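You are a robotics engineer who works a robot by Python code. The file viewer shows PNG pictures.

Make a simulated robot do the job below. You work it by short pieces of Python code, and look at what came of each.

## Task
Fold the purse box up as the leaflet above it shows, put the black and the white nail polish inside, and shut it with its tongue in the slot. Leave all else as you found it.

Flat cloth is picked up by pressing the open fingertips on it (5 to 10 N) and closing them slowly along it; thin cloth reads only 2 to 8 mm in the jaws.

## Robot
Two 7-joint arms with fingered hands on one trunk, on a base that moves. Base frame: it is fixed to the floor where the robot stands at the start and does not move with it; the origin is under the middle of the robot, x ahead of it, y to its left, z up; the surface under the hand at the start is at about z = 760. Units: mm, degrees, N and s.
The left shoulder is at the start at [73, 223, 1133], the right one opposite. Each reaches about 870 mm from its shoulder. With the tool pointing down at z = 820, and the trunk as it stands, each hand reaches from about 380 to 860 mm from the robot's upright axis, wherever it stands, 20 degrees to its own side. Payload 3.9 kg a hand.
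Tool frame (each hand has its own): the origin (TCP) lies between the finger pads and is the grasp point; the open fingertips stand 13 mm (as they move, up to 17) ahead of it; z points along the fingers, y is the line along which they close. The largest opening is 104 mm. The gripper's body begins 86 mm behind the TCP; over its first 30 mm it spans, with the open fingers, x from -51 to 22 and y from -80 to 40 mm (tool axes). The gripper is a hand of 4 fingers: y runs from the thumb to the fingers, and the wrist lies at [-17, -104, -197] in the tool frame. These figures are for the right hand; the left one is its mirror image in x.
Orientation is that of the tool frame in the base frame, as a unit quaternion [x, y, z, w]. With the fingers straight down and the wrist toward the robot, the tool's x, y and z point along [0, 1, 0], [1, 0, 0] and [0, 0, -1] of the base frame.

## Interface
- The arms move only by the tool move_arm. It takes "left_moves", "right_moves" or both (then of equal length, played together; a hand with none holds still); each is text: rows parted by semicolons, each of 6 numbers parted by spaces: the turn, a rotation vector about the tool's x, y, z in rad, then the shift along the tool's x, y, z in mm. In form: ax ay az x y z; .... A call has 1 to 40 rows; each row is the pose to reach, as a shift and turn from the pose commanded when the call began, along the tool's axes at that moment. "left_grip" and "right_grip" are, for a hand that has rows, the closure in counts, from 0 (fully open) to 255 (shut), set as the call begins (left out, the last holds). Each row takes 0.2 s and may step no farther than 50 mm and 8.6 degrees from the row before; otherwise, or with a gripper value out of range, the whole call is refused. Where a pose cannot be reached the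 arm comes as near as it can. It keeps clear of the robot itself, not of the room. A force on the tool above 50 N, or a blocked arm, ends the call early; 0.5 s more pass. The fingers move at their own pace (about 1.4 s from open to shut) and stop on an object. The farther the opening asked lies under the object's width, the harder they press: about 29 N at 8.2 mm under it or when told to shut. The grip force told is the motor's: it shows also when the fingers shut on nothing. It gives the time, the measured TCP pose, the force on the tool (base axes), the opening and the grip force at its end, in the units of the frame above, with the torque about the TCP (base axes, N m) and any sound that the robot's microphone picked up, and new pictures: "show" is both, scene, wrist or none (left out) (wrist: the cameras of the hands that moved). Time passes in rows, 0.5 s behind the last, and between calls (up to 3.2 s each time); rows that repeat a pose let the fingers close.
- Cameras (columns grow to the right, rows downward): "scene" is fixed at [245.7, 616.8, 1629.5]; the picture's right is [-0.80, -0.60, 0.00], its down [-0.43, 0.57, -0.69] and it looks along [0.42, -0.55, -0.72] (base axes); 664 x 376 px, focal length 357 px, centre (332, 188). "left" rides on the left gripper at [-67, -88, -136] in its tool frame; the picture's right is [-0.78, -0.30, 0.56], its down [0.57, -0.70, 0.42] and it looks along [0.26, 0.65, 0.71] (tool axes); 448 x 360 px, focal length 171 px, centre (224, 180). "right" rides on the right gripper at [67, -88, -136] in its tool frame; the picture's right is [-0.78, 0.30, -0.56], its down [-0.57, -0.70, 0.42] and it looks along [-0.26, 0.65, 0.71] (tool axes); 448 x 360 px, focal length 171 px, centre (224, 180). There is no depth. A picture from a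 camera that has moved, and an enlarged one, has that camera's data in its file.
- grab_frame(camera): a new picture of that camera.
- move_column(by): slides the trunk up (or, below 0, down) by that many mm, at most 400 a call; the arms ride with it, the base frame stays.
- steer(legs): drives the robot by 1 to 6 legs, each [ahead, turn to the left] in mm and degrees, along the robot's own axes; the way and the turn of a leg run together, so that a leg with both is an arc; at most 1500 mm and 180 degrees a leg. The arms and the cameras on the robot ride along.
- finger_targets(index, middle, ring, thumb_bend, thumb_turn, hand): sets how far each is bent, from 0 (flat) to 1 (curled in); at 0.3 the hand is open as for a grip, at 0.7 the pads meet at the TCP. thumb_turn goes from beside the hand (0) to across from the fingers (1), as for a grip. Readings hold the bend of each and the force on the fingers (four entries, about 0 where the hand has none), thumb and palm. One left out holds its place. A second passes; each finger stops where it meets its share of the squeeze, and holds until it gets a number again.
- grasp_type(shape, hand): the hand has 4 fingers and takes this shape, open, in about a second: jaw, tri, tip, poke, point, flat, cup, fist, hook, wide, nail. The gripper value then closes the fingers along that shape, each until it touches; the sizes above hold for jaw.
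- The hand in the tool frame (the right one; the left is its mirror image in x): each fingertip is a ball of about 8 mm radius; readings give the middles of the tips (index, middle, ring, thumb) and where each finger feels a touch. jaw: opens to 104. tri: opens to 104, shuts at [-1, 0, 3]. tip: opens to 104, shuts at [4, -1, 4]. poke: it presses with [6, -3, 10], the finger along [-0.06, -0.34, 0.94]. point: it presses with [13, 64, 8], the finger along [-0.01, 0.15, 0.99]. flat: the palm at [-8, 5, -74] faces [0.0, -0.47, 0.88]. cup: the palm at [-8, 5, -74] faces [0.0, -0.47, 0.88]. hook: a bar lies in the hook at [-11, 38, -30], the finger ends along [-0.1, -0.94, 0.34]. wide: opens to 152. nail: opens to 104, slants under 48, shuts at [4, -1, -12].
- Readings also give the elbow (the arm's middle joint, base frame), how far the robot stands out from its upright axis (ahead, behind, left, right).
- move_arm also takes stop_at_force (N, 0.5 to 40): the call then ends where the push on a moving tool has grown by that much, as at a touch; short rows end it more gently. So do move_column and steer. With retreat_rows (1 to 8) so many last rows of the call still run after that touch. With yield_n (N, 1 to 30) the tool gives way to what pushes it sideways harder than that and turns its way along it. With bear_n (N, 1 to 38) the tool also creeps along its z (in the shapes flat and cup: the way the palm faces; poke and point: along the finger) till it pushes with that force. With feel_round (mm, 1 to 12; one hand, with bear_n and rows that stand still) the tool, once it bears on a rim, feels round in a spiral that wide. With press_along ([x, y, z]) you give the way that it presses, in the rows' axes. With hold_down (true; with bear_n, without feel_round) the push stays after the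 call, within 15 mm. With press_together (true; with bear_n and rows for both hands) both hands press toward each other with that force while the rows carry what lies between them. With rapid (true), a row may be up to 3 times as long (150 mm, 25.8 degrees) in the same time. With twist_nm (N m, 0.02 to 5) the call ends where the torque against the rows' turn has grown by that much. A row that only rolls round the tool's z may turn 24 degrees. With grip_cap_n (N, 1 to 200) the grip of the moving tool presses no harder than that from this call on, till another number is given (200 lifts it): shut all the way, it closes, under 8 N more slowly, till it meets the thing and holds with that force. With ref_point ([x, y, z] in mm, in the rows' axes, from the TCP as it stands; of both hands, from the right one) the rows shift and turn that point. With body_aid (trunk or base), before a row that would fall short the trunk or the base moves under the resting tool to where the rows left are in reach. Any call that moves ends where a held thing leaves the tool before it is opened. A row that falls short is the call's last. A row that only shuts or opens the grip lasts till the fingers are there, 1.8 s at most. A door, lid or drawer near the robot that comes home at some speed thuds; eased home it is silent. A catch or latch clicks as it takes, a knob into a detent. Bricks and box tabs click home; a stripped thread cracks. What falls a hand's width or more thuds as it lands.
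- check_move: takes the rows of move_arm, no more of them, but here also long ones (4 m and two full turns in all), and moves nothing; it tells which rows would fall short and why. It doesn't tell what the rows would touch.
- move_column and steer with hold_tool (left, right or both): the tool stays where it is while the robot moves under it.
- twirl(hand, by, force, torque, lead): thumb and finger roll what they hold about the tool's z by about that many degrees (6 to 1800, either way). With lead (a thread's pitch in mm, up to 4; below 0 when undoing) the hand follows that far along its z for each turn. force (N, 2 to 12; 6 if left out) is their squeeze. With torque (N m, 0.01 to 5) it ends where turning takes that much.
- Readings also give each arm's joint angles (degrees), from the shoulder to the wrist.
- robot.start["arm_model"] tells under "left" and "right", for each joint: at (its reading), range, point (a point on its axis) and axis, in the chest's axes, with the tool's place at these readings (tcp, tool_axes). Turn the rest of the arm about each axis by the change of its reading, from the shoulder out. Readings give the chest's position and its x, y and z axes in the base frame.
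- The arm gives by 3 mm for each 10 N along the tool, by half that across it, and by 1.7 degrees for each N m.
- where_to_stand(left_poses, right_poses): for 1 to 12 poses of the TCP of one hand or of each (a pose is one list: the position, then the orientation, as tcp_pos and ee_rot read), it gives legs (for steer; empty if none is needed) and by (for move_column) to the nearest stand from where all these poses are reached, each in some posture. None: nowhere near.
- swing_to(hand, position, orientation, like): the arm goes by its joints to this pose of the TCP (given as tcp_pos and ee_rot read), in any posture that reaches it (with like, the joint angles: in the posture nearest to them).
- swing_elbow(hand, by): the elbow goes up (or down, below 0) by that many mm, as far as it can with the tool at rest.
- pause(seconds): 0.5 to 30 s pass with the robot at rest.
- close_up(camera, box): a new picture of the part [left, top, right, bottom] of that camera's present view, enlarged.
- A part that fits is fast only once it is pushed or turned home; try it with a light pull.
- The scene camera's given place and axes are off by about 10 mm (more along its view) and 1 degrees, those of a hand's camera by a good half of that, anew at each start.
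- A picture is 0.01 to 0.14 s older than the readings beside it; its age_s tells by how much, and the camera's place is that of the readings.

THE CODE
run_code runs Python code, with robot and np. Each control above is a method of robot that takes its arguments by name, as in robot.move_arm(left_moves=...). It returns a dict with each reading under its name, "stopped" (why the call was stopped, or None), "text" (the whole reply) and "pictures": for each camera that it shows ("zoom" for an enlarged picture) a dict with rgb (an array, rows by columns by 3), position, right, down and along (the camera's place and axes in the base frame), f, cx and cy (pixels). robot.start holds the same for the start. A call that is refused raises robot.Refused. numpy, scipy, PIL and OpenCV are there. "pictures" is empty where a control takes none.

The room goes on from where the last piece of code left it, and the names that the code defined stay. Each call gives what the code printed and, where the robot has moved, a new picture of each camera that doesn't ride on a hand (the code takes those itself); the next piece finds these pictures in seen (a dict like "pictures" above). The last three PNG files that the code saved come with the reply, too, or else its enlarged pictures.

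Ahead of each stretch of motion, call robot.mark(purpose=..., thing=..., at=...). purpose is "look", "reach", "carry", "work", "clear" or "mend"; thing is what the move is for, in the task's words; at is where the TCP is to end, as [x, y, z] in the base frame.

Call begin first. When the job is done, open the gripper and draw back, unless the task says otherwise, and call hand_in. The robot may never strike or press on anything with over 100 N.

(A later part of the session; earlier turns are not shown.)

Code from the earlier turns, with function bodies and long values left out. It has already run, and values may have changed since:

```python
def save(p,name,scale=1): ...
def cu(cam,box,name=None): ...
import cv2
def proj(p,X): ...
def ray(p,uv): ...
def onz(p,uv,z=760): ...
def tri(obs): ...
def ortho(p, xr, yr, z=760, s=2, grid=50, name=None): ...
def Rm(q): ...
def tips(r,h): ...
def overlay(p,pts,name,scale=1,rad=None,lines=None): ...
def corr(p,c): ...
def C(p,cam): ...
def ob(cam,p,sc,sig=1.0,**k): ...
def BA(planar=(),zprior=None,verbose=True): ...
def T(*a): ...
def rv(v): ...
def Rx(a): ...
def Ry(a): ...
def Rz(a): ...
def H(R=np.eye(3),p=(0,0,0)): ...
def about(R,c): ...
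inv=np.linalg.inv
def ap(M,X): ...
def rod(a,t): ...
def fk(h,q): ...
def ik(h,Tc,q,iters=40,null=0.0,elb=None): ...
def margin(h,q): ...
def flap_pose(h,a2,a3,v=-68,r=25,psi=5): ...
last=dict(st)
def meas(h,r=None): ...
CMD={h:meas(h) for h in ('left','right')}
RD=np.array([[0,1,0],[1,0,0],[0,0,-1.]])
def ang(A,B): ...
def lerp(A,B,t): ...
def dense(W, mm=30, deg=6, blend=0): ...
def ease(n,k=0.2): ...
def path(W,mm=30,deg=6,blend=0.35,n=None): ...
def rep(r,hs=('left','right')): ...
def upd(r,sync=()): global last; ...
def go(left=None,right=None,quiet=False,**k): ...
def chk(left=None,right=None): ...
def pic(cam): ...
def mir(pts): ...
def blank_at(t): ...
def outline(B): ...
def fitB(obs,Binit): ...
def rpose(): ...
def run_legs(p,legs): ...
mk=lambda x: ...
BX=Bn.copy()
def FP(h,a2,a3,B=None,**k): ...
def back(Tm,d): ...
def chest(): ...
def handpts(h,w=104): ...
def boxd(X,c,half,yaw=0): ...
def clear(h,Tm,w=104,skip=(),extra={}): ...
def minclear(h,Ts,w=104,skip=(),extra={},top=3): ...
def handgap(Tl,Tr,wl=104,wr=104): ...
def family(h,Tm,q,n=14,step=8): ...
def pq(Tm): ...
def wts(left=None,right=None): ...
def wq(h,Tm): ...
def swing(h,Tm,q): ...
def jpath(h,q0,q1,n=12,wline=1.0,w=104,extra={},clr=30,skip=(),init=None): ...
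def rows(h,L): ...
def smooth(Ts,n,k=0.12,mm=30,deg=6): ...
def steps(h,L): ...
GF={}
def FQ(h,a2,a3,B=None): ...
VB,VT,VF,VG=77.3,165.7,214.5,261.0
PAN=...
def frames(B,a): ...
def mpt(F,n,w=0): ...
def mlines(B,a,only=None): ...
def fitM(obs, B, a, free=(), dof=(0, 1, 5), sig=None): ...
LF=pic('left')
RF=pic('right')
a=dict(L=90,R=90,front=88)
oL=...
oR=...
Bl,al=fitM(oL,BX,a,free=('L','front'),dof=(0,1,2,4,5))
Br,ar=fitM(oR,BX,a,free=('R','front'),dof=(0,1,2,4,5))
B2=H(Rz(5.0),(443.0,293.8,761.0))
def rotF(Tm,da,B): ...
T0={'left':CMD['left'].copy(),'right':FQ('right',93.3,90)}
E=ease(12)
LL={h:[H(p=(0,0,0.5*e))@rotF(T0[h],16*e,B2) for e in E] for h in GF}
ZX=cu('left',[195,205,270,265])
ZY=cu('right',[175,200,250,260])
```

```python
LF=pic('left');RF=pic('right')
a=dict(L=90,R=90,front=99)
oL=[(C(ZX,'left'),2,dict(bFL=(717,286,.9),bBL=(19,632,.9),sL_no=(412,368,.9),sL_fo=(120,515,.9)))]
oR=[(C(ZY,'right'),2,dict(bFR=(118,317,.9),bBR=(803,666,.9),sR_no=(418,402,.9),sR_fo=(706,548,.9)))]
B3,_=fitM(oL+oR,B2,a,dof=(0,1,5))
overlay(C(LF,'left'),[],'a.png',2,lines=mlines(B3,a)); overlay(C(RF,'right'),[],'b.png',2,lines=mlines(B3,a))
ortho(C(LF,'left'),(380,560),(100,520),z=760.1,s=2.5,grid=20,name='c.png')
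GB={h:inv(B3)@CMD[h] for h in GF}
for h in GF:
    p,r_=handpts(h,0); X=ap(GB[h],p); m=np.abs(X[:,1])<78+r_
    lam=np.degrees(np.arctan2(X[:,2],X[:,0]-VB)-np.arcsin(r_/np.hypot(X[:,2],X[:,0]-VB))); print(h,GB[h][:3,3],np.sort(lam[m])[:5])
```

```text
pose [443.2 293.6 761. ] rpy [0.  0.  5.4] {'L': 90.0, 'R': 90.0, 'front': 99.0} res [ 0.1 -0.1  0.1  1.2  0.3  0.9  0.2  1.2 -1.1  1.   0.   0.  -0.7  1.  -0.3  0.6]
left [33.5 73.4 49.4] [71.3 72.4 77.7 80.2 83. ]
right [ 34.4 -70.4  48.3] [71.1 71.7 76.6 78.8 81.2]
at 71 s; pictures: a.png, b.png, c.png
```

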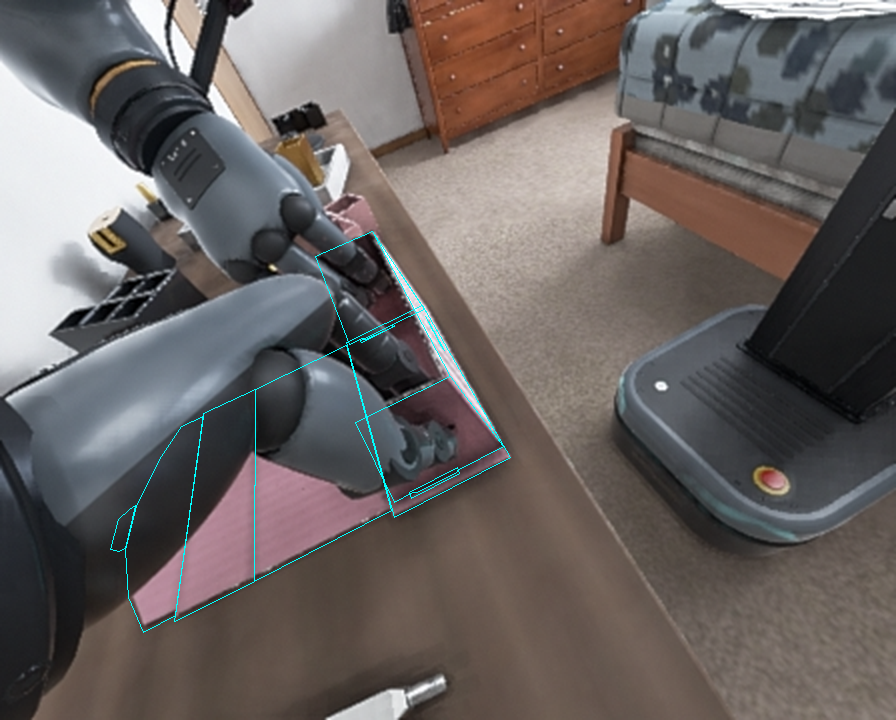

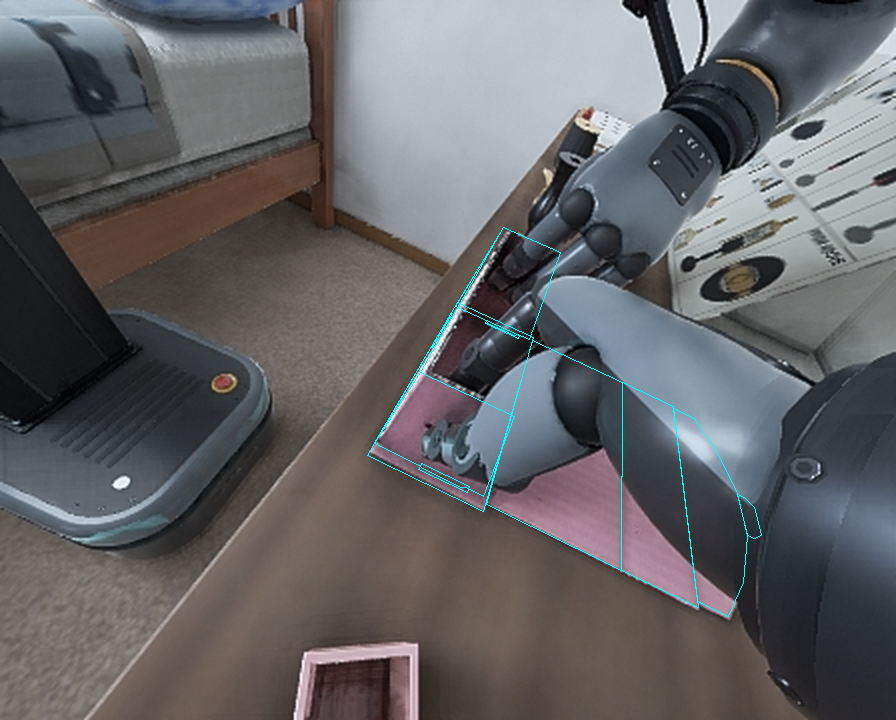

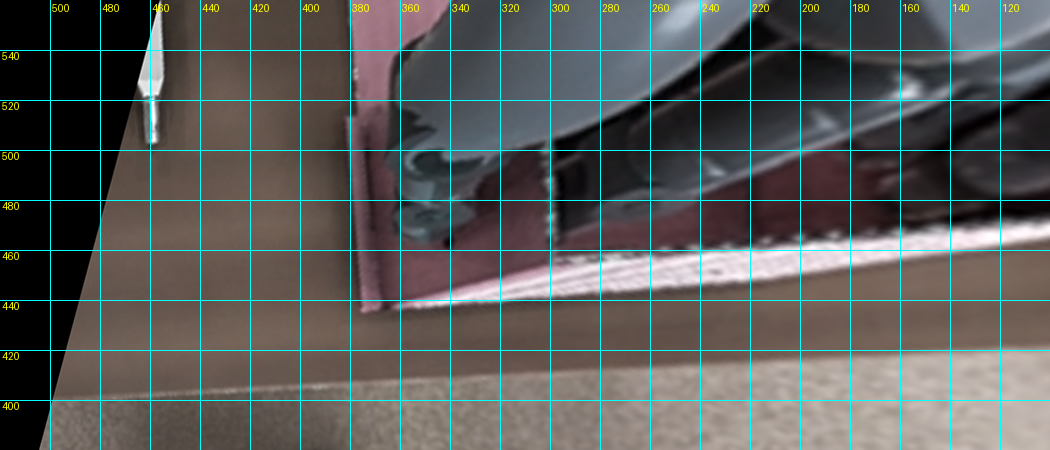

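```python
YAW=2.9; EDG=np.array([425.5-0.05*296,296,760.1])
def boxAD(a_,d_): return H(Rz(YAW),EDG+Rz(YAW)@np.array([-a_-VB,0,-d_]))
Wb=[B3,H(p=(-15,0,2.5))@B3,boxAD(16,-3.5),boxAD(29,22),boxAD(19,57)]
PB=path(Wb,mm=11,deg=3,blend=0.3)
print(len(PB),[tuple(np.round((ap(b,(VB,0,0))-EDG)[[0,2]])) for b in PB])
LL={h:[b@GB[h] for b in PB] for h in GB}
for h in GB: print(minclear(h,LL[h],0))
r=chk(**LL)
if r['text'].startswith('every'):
    robot.mark(purpose='work',thing='back (4) of the purse box: fold up',at=LL['right'][-1][:3,3].tolist())
    r=go(left=LL['left']+LL['left'][-1:]*2,right=LL['right']+LL['right'][-1:]*2,show='wrist')
    for h in GF: print(last[h+'_touch'],last[h+'_mean force'])
    a=dict(L=90,R=90,front=99.5,back=72)
    overlay(C(r['pictures']['left'],'left'),[],'a.png',2,lines=mlines(PB[-1],a)); overlay(C(r['pictures']['right'],'right'),[],'b.png',2,lines=mlines(PB[-1],a))
    ZW=cu('scene',[270,230,460,376]); overlay(C(ZW,'scene'),[],'c.png',1.5,8,lines=mlines(PB[-1],a))
```

```text
21 [(np.float64(108.0), np.float64(1.0)), (np.float64(104.0), np.float64(2.0)), (np.float64(97.0), np.float64(3.0)), (np.float64(88.0), np.float64(3.0)), (np.float64(77.0), np.float64(3.0)), (np.float64(66.0), np.float64(3.0)), (np.float64(55.0), np.float64(3.0)), (np.float64(44.0), np.float64(3.0)), (np.float64(33.0), np.float64(3.0)), (np.float64(22.0), np.float64(3.0)), (np.float64(11.0), np.float64(3.0)), (np.float64(-1.0), np.float64(3.0)), (np.float64(-11.0), np.float64(1.0)), (np.float64(-20.0), np.float64(-5.0)), (np.float64(-25.0), np.float64(-15.0)), (np.float64(-27.0), np.float64(-26.0)), (np.float64(-25.0), np.float64(-36.0)), (np.float64(-22.0), np.float64(-45.0)), (np.float64(-21.0), np.float64(-52.0)), (np.float64(-19.0), np.float64(-55.0)), (np.float64(-19.0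), np.float64(-57.0))]
[('stand', 16), ('table', 19), ('leaf2', 54)]
[('table', 17), ('pink', 46), ('shelf', 47)]
every row is in reach
left fingertips at the last pose, as now bent (base frame): [[336.0, 363.0, 751.0], [353.0, 361.0, 745.0], [372.0, 362.0, 741.0], [342.0, 375.0, 749.0]]
right fingertips at the last pose, as now bent (base frame): [[343.0, 224.0, 750.0], [360.0, 226.0, 744.0], [380.0, 226.0, 742.0], [352.0, 212.0, 748.0]]
t 75.8 stopped: None {}
  left pos [342.9 365.6 752.9] dcmd [-1.4 -0.5  0.4] dang 0.1 F [-6.2, 0.8, 1.7] T [-0.07, -0.01, 0.04] w 0.1 gf 19.7 ff [14.7, 2.8, 1.2, 0.0, 19.0, 0.0] q [37, 31, -38, 87, 89, -90, -48]
  right pos [350.9 219.8 751.6] dcmd [-1.6 -2.8  0.2] dang 0.6 F [-0.4, -0.3, 0.3] T [-0.02, -0.15, 0.04] w 0.0 gf 20.2 ff [11.5, 4.4, 2.3, 0.1, 18.2, 1.2] q [28, 34, -33, 96, 85, -87, -40]
  | left joints allow a turn about the tool's z of: [120.0, -130.0] | right joints allow a turn about the tool's z of: [120.0, -140.0]
[[-6.5, 0.2, 4.5], [11.0, -0.3, 3.5], [29.0, -1.9, 0.7], [-0.7, -1.7, 1.8]] [-5.42, 0.5, 1.95]
[[7.0, -0.3, 4.5], [-10.6, -2.3, 4.2], [-28.8, -3.2, 0.0], [0.1, -2.7, 2.9]] [0.05, 0.04, -0.26]
at 76 s; pictures: scene, a.png, b.png, c.png
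```

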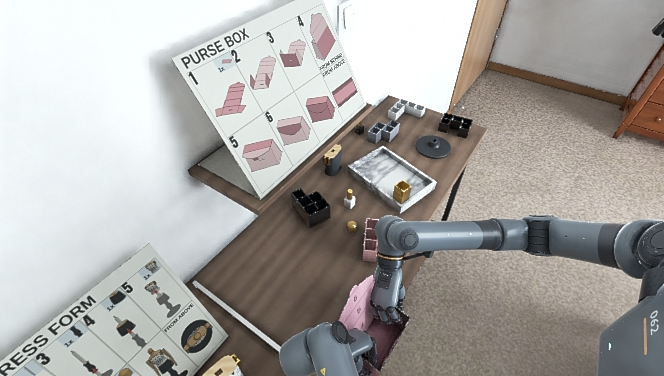

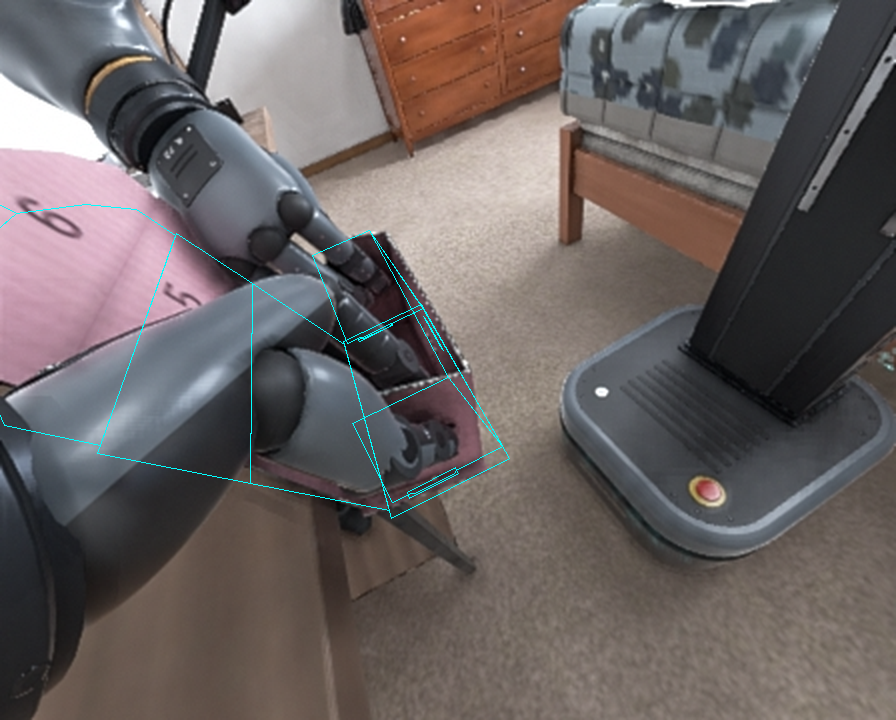

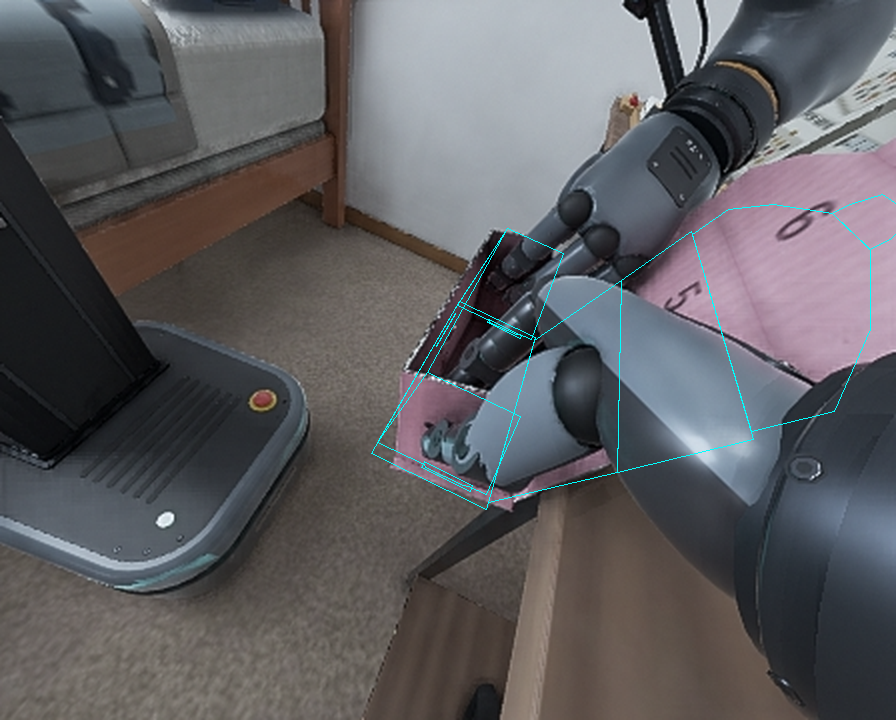

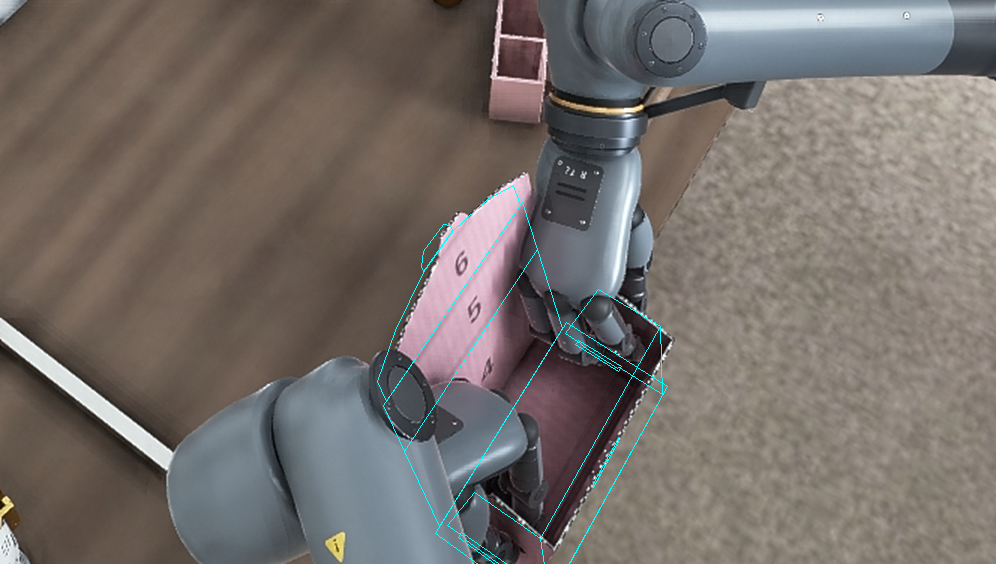

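```python
LF=pic('left');RF=pic('right')
ZX=cu('left',[165,175,265,270]); save(ZX,'a.png',2)
ZY=cu('right',[180,175,280,265]); save(ZY,'b.png',2)
save(ZW,'c.png',1.5)
```

```text
at 76 s; pictures: a.png, b.png, c.png
```

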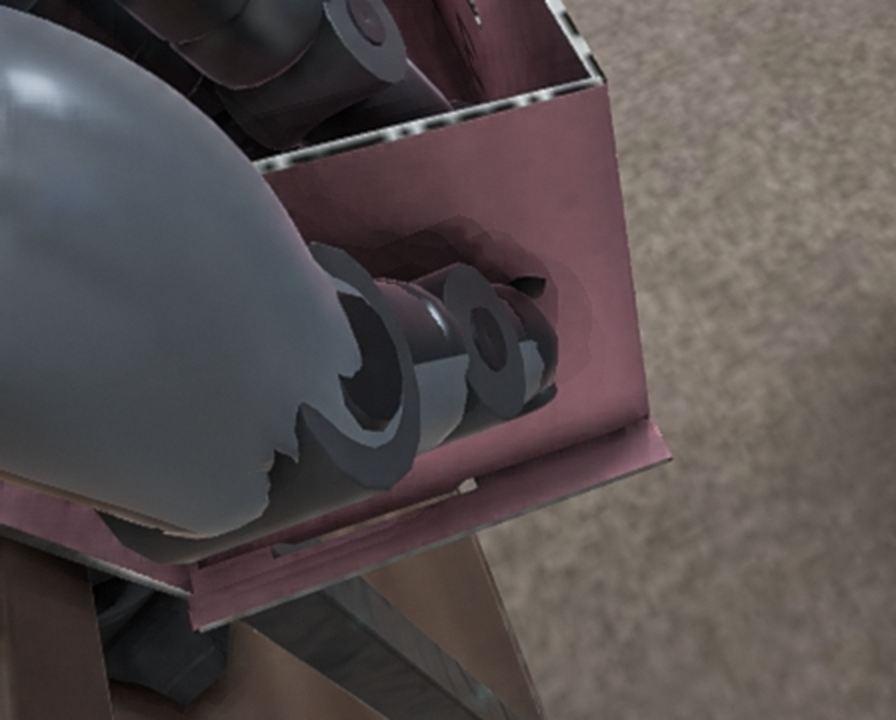

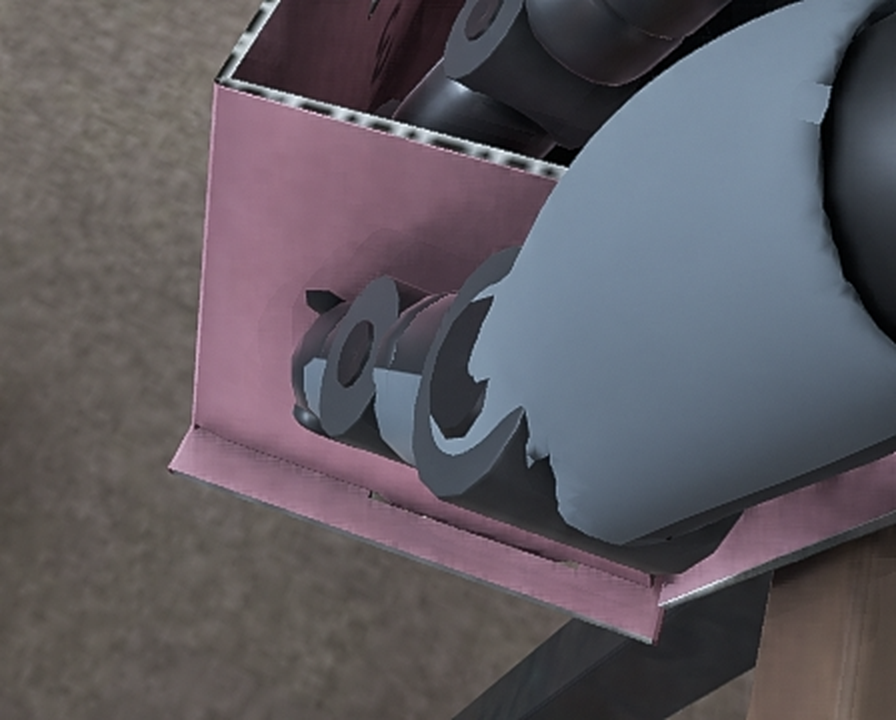

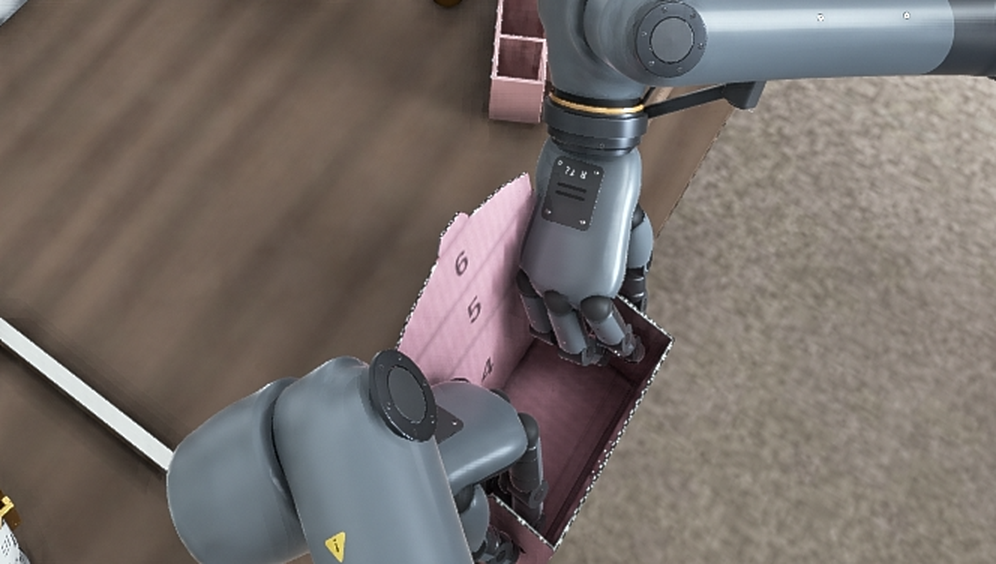

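```python
a=dict(L=90,R=90,front=99.5,back=60)
oL=[(C(ZX,'left'),2,dict(bFL=(671,457,.9),bBL=(196,628,.9),sL_no=(478,488,.9),sL_fo=(274,557,.9),cLt=(604,83)))]
oR=[(C(ZY,'right'),2,dict(bFR=(169,469,.9),bBR=(655,640,.9),cRt=(219,80)))]
oS=[(C(ZW,'scene'),1.5,dict(cRt=(673,340),cLt=(552,548),p6R=(527,174),tgR=(456,214)))]
B4,a4=fitM(oL+oR+oS,PB[-1],a,free=('back',),dof=(0,1,2,3,4,5))
overlay(C(LF,'left'),[],'a.png',2,lines=mlines(B4,a4)); overlay(C(ZW,'scene'),[],'b.png',1.5,lines=mlines(B4,a4))
print(ap(B4,(VB,0,0))-EDG)
for h in GF: print(h,ap(inv(B4),tips(last,h)))
```

```text
pose [327.9 290.8 697.7] rpy [ -0.2 -15.1   2.6] {'L': 90.0, 'R': 90.0, 'front': 99.5, 'back': 62.8} res [ 0.4 -0.4 -0.3  1.2 -0.1  0.3 -0.3  1.3 -0.7  0.5 -1.3 -0.5  0.   1.3  0.5 -0.4  1.2 -1.2  1.2  1.4 -1.5 -0.7  1.5 -0. ]
[ -8.3  -1.9 -42.3]
left [[23.1 69.4 49. ]
 [38.9 67.8 39.5]
 [56.  68.  31.6]
 [30.3 82.3 47.7]]
right [[ 24.9 -68.6  48. ]
 [ 39.  -67.5  37.2]
 [ 57.3 -67.1  29. ]
 [ 32.5 -81.4  43.7]]
at 76 s; pictures: a.png, b.png
```

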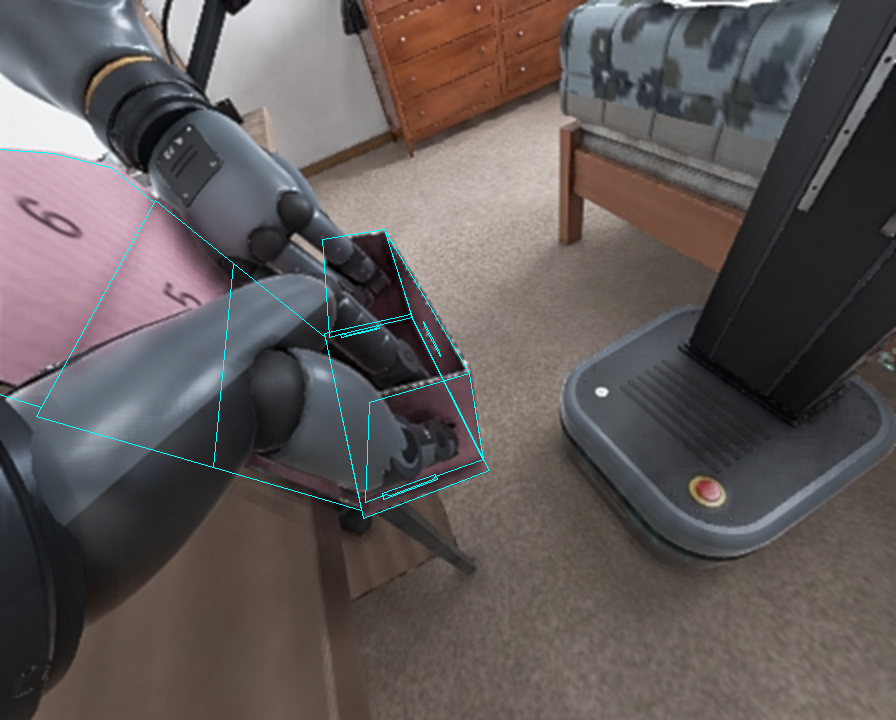

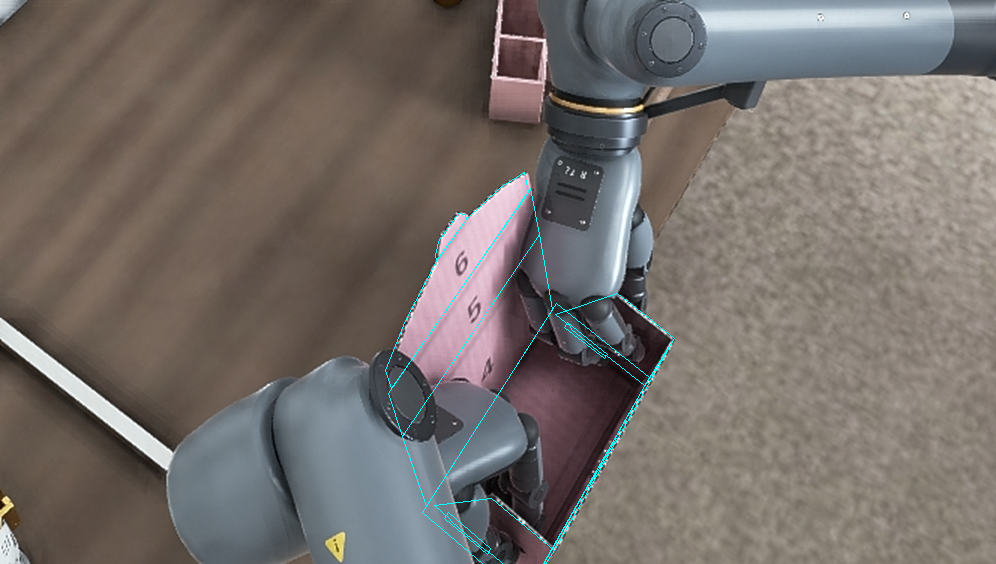

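```python
GB={h:inv(B4)@meas(h) for h in GF}
def boxADt(a_,d_,t_): return H(Rz(YAW),EDG+Rz(YAW)@np.array([-a_,0,-d_]))@H(Ry(t_))@H(p=(-VB,0,0))
Bend=H(Rz(YAW)@Ry(-8),(441,294,762.5))
Wb=[B4,boxADt(22,12,-15),boxADt(20,-32,-13),H(p=(-6,0,12))@Bend,Bend]
PB=path(Wb,mm=14,deg=3,blend=0.4)
print(len(PB),[tuple(np.round(np.concatenate([(ap(b,(VB,0,0))-EDG)[[0,2]],(b[:3,3]-EDG)[[0,2]]])).astype(int).tolist()) for b in PB])
LL={h:[b@GB[h] for b in PB] for h in GB}
for h in GB: print(minclear(h,LL[h],0),ik(h,inv(chest())@LL[h][-1],last[h+'_joint angles'])[:2])
r=chk(**LL)
if r['text'].startswith('every'):
    robot.mark(purpose='carry',thing='purse box: back onto the table',at=LL['right'][-1][:3,3].tolist())
    r=go(left=LL['left']+LL['left'][-1:],right=LL['right']+LL['right'][-1:],show='wrist')
    a=dict(L=90,R=90,front=99.5,back=45)
    overlay(C(r['pictures']['left'],'left'),[],'a.png',2,lines=mlines(PB[-1],a)); overlay(C(r['pictures']['right'],'right'),[],'b.png',2,lines=mlines(PB[-1],a))
    ZW=cu('scene',[250,220,440,376]); overlay(C(ZW,'scene'),[],'c.png',1.5,8,lines=mlines(PB[-1],a))
```

```text
18 [(-9, -40, -84, -60), (-12, -35, -86, -55), (-16, -26, -90, -46), (-20, -14, -94, -34), (-21, -1, -96, -20), (-21, 13, -96, -6), (-15, 24, -90, 6), (-2, 28, -78, 11), (11, 29, -64, 14), (25, 29, -50, 14), (39, 29, -37, 15), (53, 28, -23, 14), (67, 27, -9, 14), (81, 26, 5, 14), (94, 24, 18, 13), (103, 20, 27, 10), (106, 15, 29, 5), (107, 13, 30, 2)]
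[('stand', 19), ('table', 22), ('leaf2', 37)] (array([  74.1,    9. ,  -35.8,   17.8,   91. , -101.7,  -69.6]), np.float64(14.487355502093706))
[('table', 20), ('shelf', 46), ('pink', 49)] (array([ 57.8,  22.8, -31.7,  48.9,  92.1, -98.9, -52.9]), np.float64(1.283075449792638e-06))
left hand would fall short: row 17, 18 (row 17: the arm is stretched; short by 7.0 mm and 0.0 degrees; the last pose is in reach with the trunk moved by -50.0 mm; with body_aid the robot looks for a place from which the rows are in reach)
left fingertips at the last pose, as now bent (base frame): [[453.0, 365.0, 814.0], [470.0, 364.0, 806.0], [488.0, 365.0, 801.0], [460.0, 378.0, 813.0]]
right fingertips at the last pose, as now bent (base frame): [[462.0, 225.0, 813.0], [478.0, 227.0, 805.0], [496.0, 229.0, 799.0], [470.0, 213.0, 810.0]]
at 76 s; pictures: scene
```

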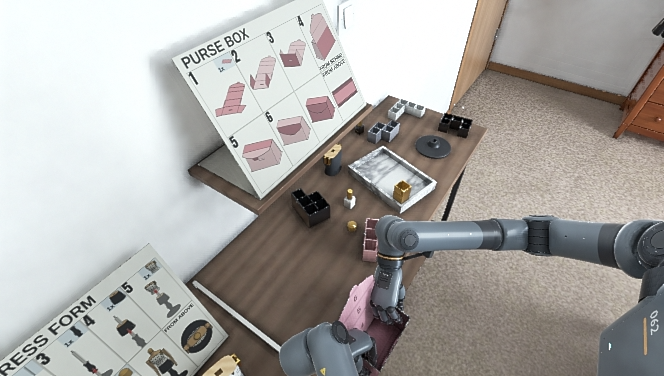

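```python
Bend=H(Rz(6)@Ry(-11),(442,292,762.0))
Wb=[B4,boxADt(22,12,-15),boxADt(20,-32,-14),H(p=(-6,0,12))@Bend,Bend]
PB=path(Wb,mm=14,deg=3,blend=0.4)
LL={h:[b@GB[h] for b in PB] for h in GB}
for h in GB: print(minclear(h,LL[h],0),ik(h,inv(chest())@LL[h][-1],last[h+'_joint angles'])[:2])
r=chk(**LL)
if r['text'].startswith('every'):
    robot.mark(purpose='carry',thing='purse box: back onto the table',at=LL['right'][-1][:3,3].tolist())
    r=go(left=LL['left']+LL['left'][-1:],right=LL['right']+LL['right'][-1:],show='wrist')
    a=dict(L=90,R=90,front=99.5,back=45)
    overlay(C(r['pictures']['left'],'left'),[],'a.png',2,lines=mlines(PB[-1],a)); overlay(C(r['pictures']['right'],'right'),[],'b.png',2,lines=mlines(PB[-1],a))
    ZW=cu('scene',[250,220,440,376]); overlay(C(ZW,'scene'),[],'c.png',1.5,8,lines=mlines(PB[-1],a))
```

```text
[('stand', 19), ('table', 22), ('leaf2', 55)] (array([ 64.4,  16.9, -36.5,  40.7,  92.9, -97.7, -58.8]), np.float64(6.767552542761182e-06))
[('table', 20), ('shelf', 43), ('pink', 49)] (array([ 57.7,  23.1, -32.3,  50.6,  91.3, -98.9, -55.6]), np.float64(5.11099250695107e-07))
every row is in reach
left fingertips at the last pose, as now bent (base frame): [[448.0, 363.0, 814.0], [465.0, 363.0, 807.0], [483.0, 365.0, 803.0], [454.0, 376.0, 814.0]]
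right fingertips at the last pose, as now bent (base frame): [[464.0, 224.0, 813.0], [480.0, 227.0, 806.0], [499.0, 230.0, 801.0], [473.0, 213.0, 811.0]]
t 79.8 stopped: None {}
  left pos [454.2 368.8 815.5] dcmd [-2.2  1.  -0.5] dang 0.2 F [-0.1, -0.8, -0.5] T [-0.01, 0.05, 0.07] w 0.1 gf 20.4 ff [16.9, 2.9, 0.8, 0.1, 20.5, 0.0] q [63, 17, -36, 43, 92, -98, -58]
  right pos [470.9 222.4 813.3] dcmd [-2.2 -0.4 -0.8] dang 0.3 F [-0.7, 0.7, 2.6] T [0.02, 0.04, -0.02] w 0.0 gf 20.3 ff [14.0, 4.1, 2.3, 0.1, 19.7, 0.0] q [57, 23, -32, 51, 91, -99, -55]
  | left joints allow a turn about the tool's z of: [0.0, -180.0] | right joints allow a turn about the tool's z of: [190.0, -10.0]
at 80 s; pictures: scene, a.png, b.png, c.png
```

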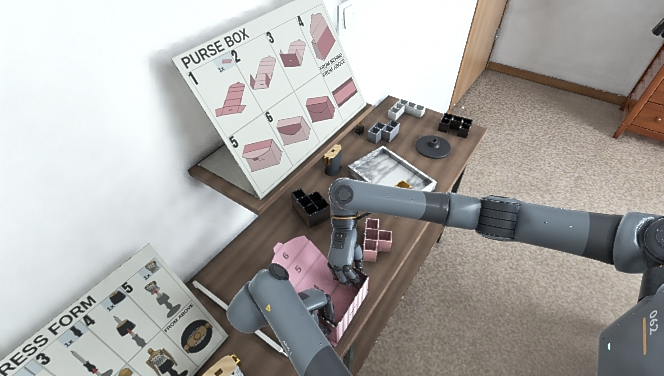

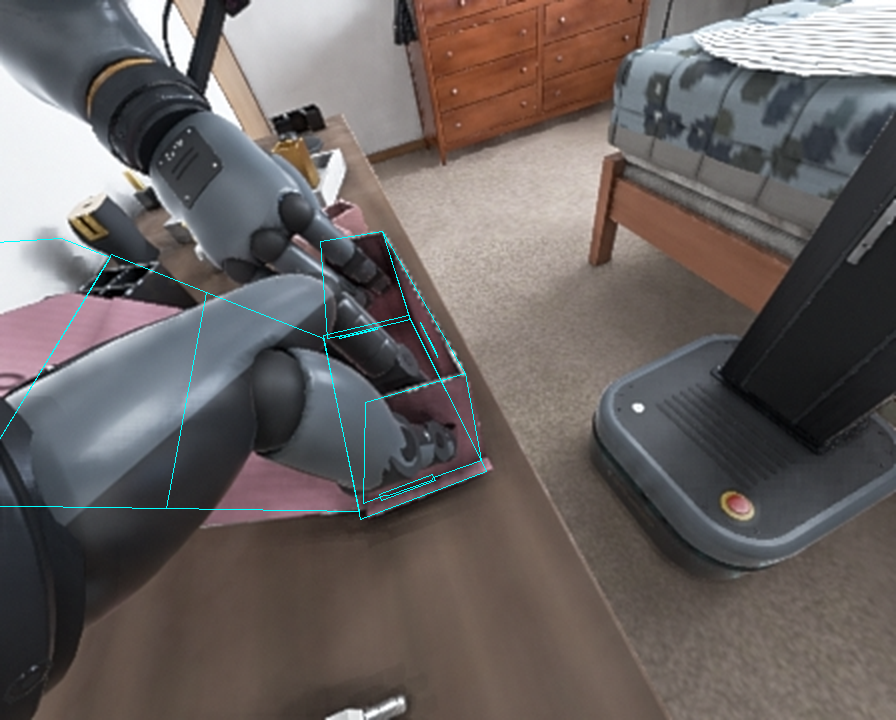

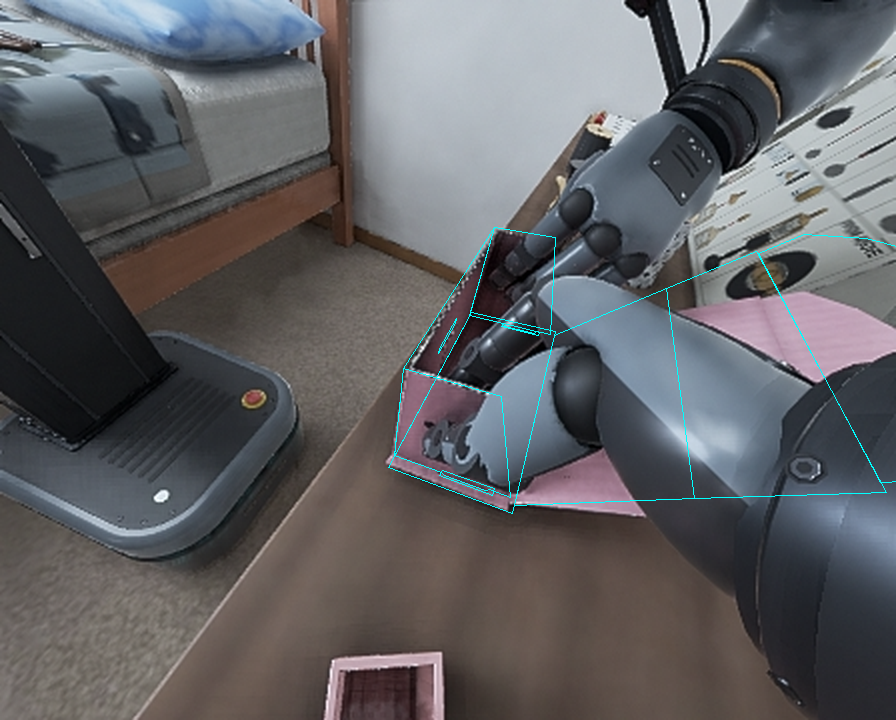

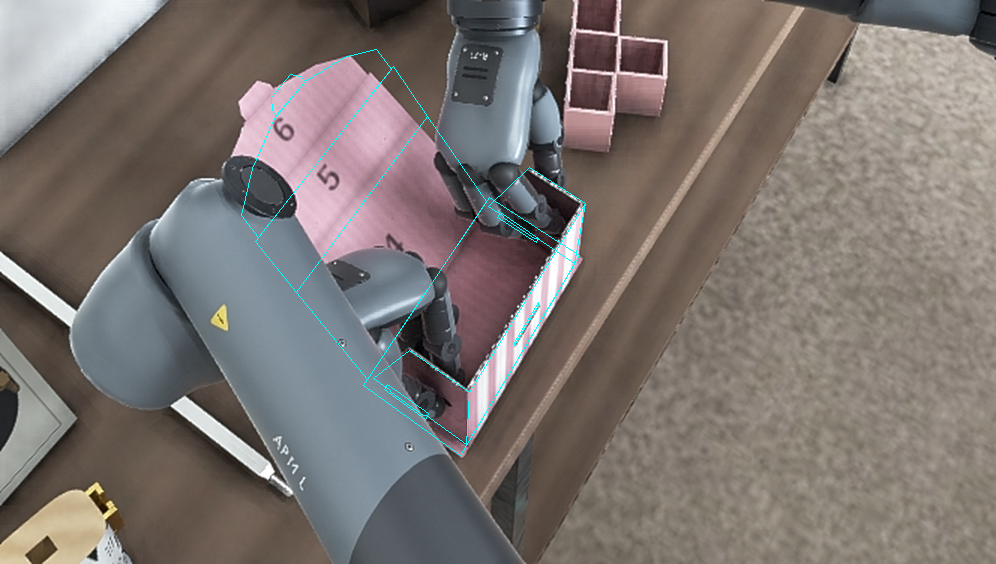

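```python
oS=[(C(ZW,'scene'),1.5,dict(cRt=(585,204),cLt=(468,390),p6R=(353,57),tgR=(258,81),tgL=(239,103),p5R=(372,74),bFL=(463,456),bFR=(582,259)))]
B5,a5=fitM(oS,PB[-1],dict(L=90,R=90,front=99.5,back=35),free=('back',),dof=(0,1,4,5))
overlay(C(ZW,'scene'),[],'b.png',1.5,lines=mlines(B5,a5))
```

```text
pose [439.2 291.7 761.4] rpy [ 0.1 -8.5  5.5] {'L': 90.0, 'R': 90.0, 'front': 99.5, 'back': 34.1} res [-0.3 -0.3 -0.5  0.7 -1.4 -0.5  0.8 -0.1  0.5 -0.1 -0.4 -0.6  0.2  0.9  1.3 -0.2]
at 80 s; pictures: b.png
```

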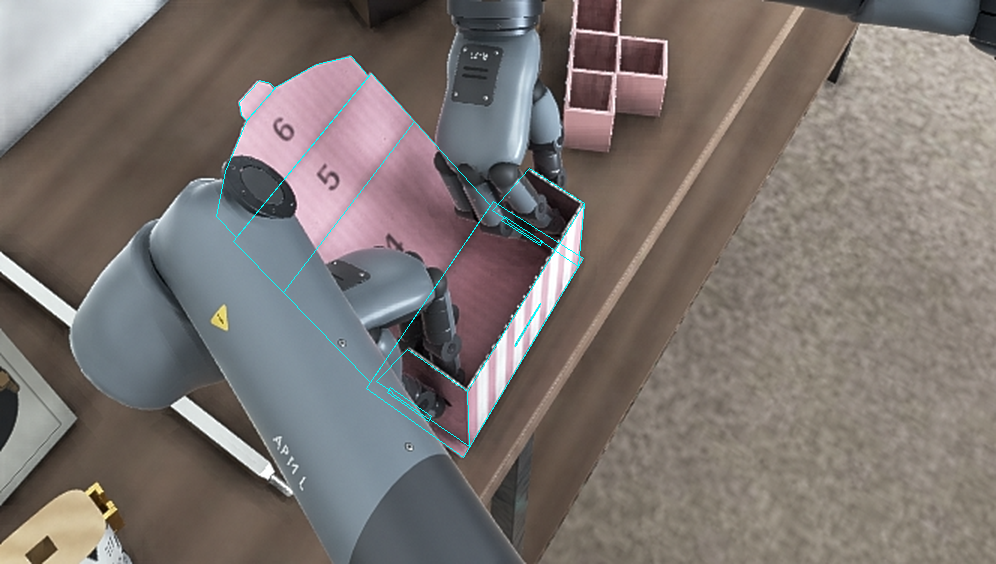

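```python
B5c=H(p=(0.5,1.2,0))@B5
gL=inv(B5c)@meas('left'); print(gL[:3,3],gL[:3,2],np.degrees(np.arctan2(-gL[0,2],-gL[2,2])))
def panel_dist(F,n,X):
    # distance of points to panel polygon
    Y=ap(inv(F[n]),X); poly=np.array(PAN[n],np.float32).reshape(-1,1,2)
    d=np.array([max(0,-cv2.pointPolygonTest(poly,(float(y[0]),float(y[1])),True)) for y in Y]); return np.hypot(d,Y[:,2])-0.9
def fine(h,w):
    p,r_=handpts(h,w); P2=[];R2=[]
    for k in range(4):
        for i in range(4):
            for t in np.linspace(0,1,4): P2.append(p[5*k+i]*(1-t)+p[5*k+i+1]*t); R2.append(r_[5*k+i]*(1-t)+r_[5*k+i+1]*t-1)
    return np.vstack([P2,p[20:]]),np.concatenate([R2,r_[20:]])
def boxclear(h,Tm,w,B,a,only=None):
    p,r_=fine(h,w);X=ap(Tm,p);F=frames(B,a)
    return {n:round(float((panel_dist(F,n,X)-r_).min()),1) for n in (only or PAN)}
for dp in (0,10,18,24,30):
    g=about(Ry(-dp),gL[:3,3])@gL
    lam=[l for l in range(60,101,2) if min(boxclear('left',g,0,np.eye(4),dict(L=90,R=90,front=99.5,back=l),('back','top','flap')).values())>0]
    print(dp,max(lam) if lam else None,boxclear('left',g,0,np.eye(4),dict(L=90,R=90,front=99.5),('front',)))
```

```text
[29.5 74.2 50.2] [-0.6  0.  -0.8] 33.58394111860182
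0 62 {'front': -0.8}
10 70 {'front': -1.0}
18 76 {'front': -1.4}
24 80 {'front': -5.0}
30 84 {'front': -8.7}
at 80 s; pictures: none, as the robot has not moved
```

```python
Bl=H(Rz(5.5),(439.7,292.9,761.0))
UHOOK=-45
def hookT(v,z,u=UHOOK,pit=0): return Bl@H(Ry(-pit)@RD,(v,u,z))@H(p=(0,-60,-3.5))
Th=hookT(222,112)
W=[CMD['right'],back(CMD['right'],62)@H(p=(0,-4,0)),lerp(back(CMD['right'],62),Th,0.5),H(p=(4,0,42))@Th,Th]
W[2][2,3]=W[3][2,3]+12; W[2][1,3]-=12
PR=path(W,mm=22,deg=6,blend=0.4)
a5w=dict(a5)
print(len(PR),minclear('right',PR,104),min(handgap(CMD['left'],t,0,104) for t in PR[5:]))
for i,t in enumerate(PR):
    w=min(104,8+i*15); print(i,t[:3,3],w,round(handgap(CMD['left'],t,0,w)),boxclear('right',t,w,B5c,a5w,('front','R','back','top','flap','tongue')))
r=chk(right=PR)
```

```text
24 [('shelf', -4), ('leaflet', 18), ('pink', 20)] 26.587601589263272
0 [474.6 222.7 817.4] 8 28 {'front': 5.1, 'R': 0.9, 'back': 24.1, 'top': 52.3, 'flap': 63.9, 'tongue': 102.6}
1 [477.6 222.7 823.8] 23 27 {'front': 7.4, 'R': 8.8, 'back': 27.3, 'top': 55.0, 'flap': 63.7, 'tongue': 99.8}
2 [482.6 222.5 834.4] 38 27 {'front': 11.6, 'R': 16.8, 'back': 32.2, 'top': 56.7, 'flap': 63.8, 'tongue': 96.0}
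3 [489.6 222.4 849.2] 53 28 {'front': 18.1, 'R': 25.0, 'back': 38.9, 'top': 56.2, 'flap': 66.6, 'tongue': 92.5}
4 [499.8 223.  867.1] 68 33 {'front': 35.1, 'R': 35.2, 'back': 43.7, 'top': 51.7, 'flap': 71.2, 'tongue': 91.1}
5 [509.  224.3 880.3] 83 35 {'front': 53.3, 'R': 47.3, 'back': 43.4, 'top': 44.6, 'flap': 63.3, 'tongue': 85.3}
6 [516.4 225.6 889.5] 98 29 {'front': 69.4, 'R': 57.7, 'back': 40.8, 'top': 40.6, 'flap': 54.7, 'tongue': 75.9}
7 [523.2 226.9 897.4] 104 29 {'front': 84.5, 'R': 63.5, 'back': 41.4, 'top': 37.5, 'flap': 45.8, 'tongue': 67.1}
8 [529.8 228.3 905. ] 104 34 {'front': 89.5, 'R': 67.0, 'back': 46.3, 'top': 35.3, 'flap': 38.1, 'tongue': 60.7}
9 [536.4 229.8 911.9] 104 41 {'front': 93.1, 'R': 70.3, 'back': 53.5, 'top': 33.2, 'flap': 33.3, 'tongue': 54.9}
10 [543.1 231.7 917.6] 104 50 {'front': 96.1, 'R': 72.8, 'back': 61.4, 'top': 31.7, 'flap': 30.6, 'tongue': 49.8}
11 [549.9 233.9 921.9] 104 59 {'front': 98.4, 'R': 74.3, 'back': 69.0, 'top': 32.7, 'flap': 27.5, 'tongue': 45.5}
12 [556.8 236.6 924.7] 104 68 {'front': 100.0, 'R': 74.7, 'back': 75.4, 'top': 35.3, 'flap': 24.0, 'tongue': 42.4}
13 [563.8 239.6 926.1] 104 77 {'front': 101.0, 'R': 74.3, 'back': 80.2, 'top': 38.7, 'flap': 20.4, 'tongue': 40.4}
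14 [570.9 243.1 926.1] 104 86 {'front': 101.7, 'R': 73.3, 'back': 83.4, 'top': 42.1, 'flap': 18.8, 'tongue': 34.5}
15 [578.1 246.8 925. ] 104 95 {'front': 102.6, 'R': 72.2, 'back': 86.8, 'top': 44.2, 'flap': 19.5, 'tongue': 29.0}
16 [585.2 250.7 923.5] 104 99 {'front': 104.3, 'R': 72.0, 'back': 90.9, 'top': 45.9, 'flap': 16.9, 'tongue': 20.7}
17 [592.4 254.6 921.6] 104 90 {'front': 106.8, 'R': 73.1, 'back': 95.5, 'top': 48.5, 'flap': 13.7, 'tongue': 14.2}
18 [599.4 258.4 918.4] 104 81 {'front': 109.0, 'R': 74.7, 'back': 88.8, 'top': 51.5, 'flap': 11.2, 'tongue': 10.8}
19 [605.6 262.  912.1] 104 71 {'front': 109.8, 'R': 75.6, 'back': 79.5, 'top': 52.8, 'flap': 10.6, 'tongue': 10.5}
20 [607.3 263.6 898.2] 104 63 {'front': 104.5, 'R': 69.6, 'back': 65.9, 'top': 46.3, 'flap': 7.1, 'tongue': 10.5}
21 [606.2 263.6 886.8] 104 60 {'front': 99.1, 'R': 63.3, 'back': 56.9, 'top': 40.1, 'flap': 6.3, 'tongue': 9.6}
22 [605.6 263.6 880. ] 104 59 {'front': 96.3, 'R': 60.2, 'back': 51.9, 'top': 37.3, 'flap': 5.7, 'tongue': 9.0}
23 [605.3 263.6 876.5] 104 58 {'front': 95.0, 'R': 58.9, 'back': 49.5, 'top': 36.3, 'flap': 5.5, 'tongue': 8.8}
every row is in reach
right fingertips at the last pose, as now bent (base frame): [[609.0, 271.0, 872.0], [610.0, 253.0, 872.0], [611.0, 234.0, 876.0], [597.0, 262.0, 874.0]]
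at 80 s; pictures: scene
```

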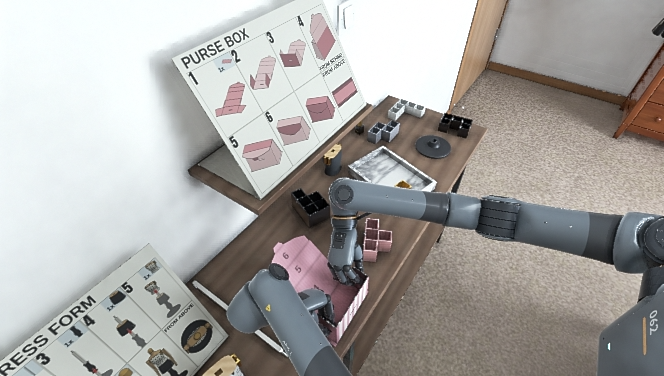

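```python
T0=CMD['right'].copy()
W1=H(p=Rz(5.5)@np.array([8,-2,58]))@about(Rz(5.5)@Ry(-17)@Rz(-5.5),T0[:3,3])@T0
W2=lerp(W1,Th,0.55); W2[2,3]=Th[2,3]+50; W2[1,3]-=12; W2[0,3]-=8
W=[T0,W1,W2,H(p=(5,0,42))@Th,Th]
PR=[T0,T0]+path(W,mm=22,deg=6,blend=0.4)
print(len(PR),minclear('right',PR,104))
mins={}
for i,t in enumerate(PR[2:]):
    w=min(104,25+i*15); d=boxclear('right',t,w,B5c,a5w,('front','R','back','top','flap','tongue')); d['hand']=round(handgap(CMD['left'],t,0,w))
    for k,v in d.items(): mins[k]=min(mins.get(k,1e9),v)
print(mins)
r=chk(right=PR)
if r['text'].startswith('every') and minclear('right',PR,104)[0][1]>12 and min(mins.values())>1:
    robot.mark(purpose='reach',thing='back (4) of the purse box',at=Th[:3,3].tolist())
    r=go(right=PR,right_grip=0,show='wrist')
    overlay(C(r['pictures']['right'],'right'),[],'b.png',2,lines=mlines(B5c,a5w))
    ZW=cu('scene',[250,220,440,376]); overlay(C(ZW,'scene'),tips(last,'right'),'c.png',1.5,8,lines=mlines(B5,a5w))
    rep(last,('left',))
```

```text
26 [('pink', 21), ('table', 29), ('shelf', 34)]
{'front': 3.4, 'R': 9.3, 'back': 25.6, 'top': 36.3, 'flap': 5.5, 'tongue': 8.8, 'hand': 24}
every row is in reach
right fingertips at the last pose, as now bent (base frame): [[609.0, 271.0, 872.0], [610.0, 253.0, 872.0], [611.0, 234.0, 876.0], [597.0, 262.0, 874.0]]
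t 87.0 stopped: None {}
  right pos [605.4 262.3 875.4] dcmd [ 0.1 -1.3 -1.1] dang 0.3 F [0.2, 0.0, -0.3] T [0.04, -0.02, -0.01] w 101.7 gf 0.0 ff [0.4, 0.0, 0.0, 0.1, 0.1, 0.1] q [54, 22, -42, 76, 24, -77, 49]
  | right joints allow a turn about the tool's z of: [60.0, -80.0]
t 87.0 stopped: None {}
  left pos [454.4 368.5 815.4] dcmd [-2.   0.7 -0.6] dang 0.2 F [-0.3, -0.2, -0.5] T [-0.03, 0.05, 0.01] w 0.1 gf 20.1 ff [14.0, 3.7, 1.8, 0.0, 19.7, 0.0] q [63, 17, -36, 43, 92, -98, -58]
  | right joints allow a turn about the tool's z of: [60.0, -80.0]
at 87 s; pictures: scene, b.png, c.png
```

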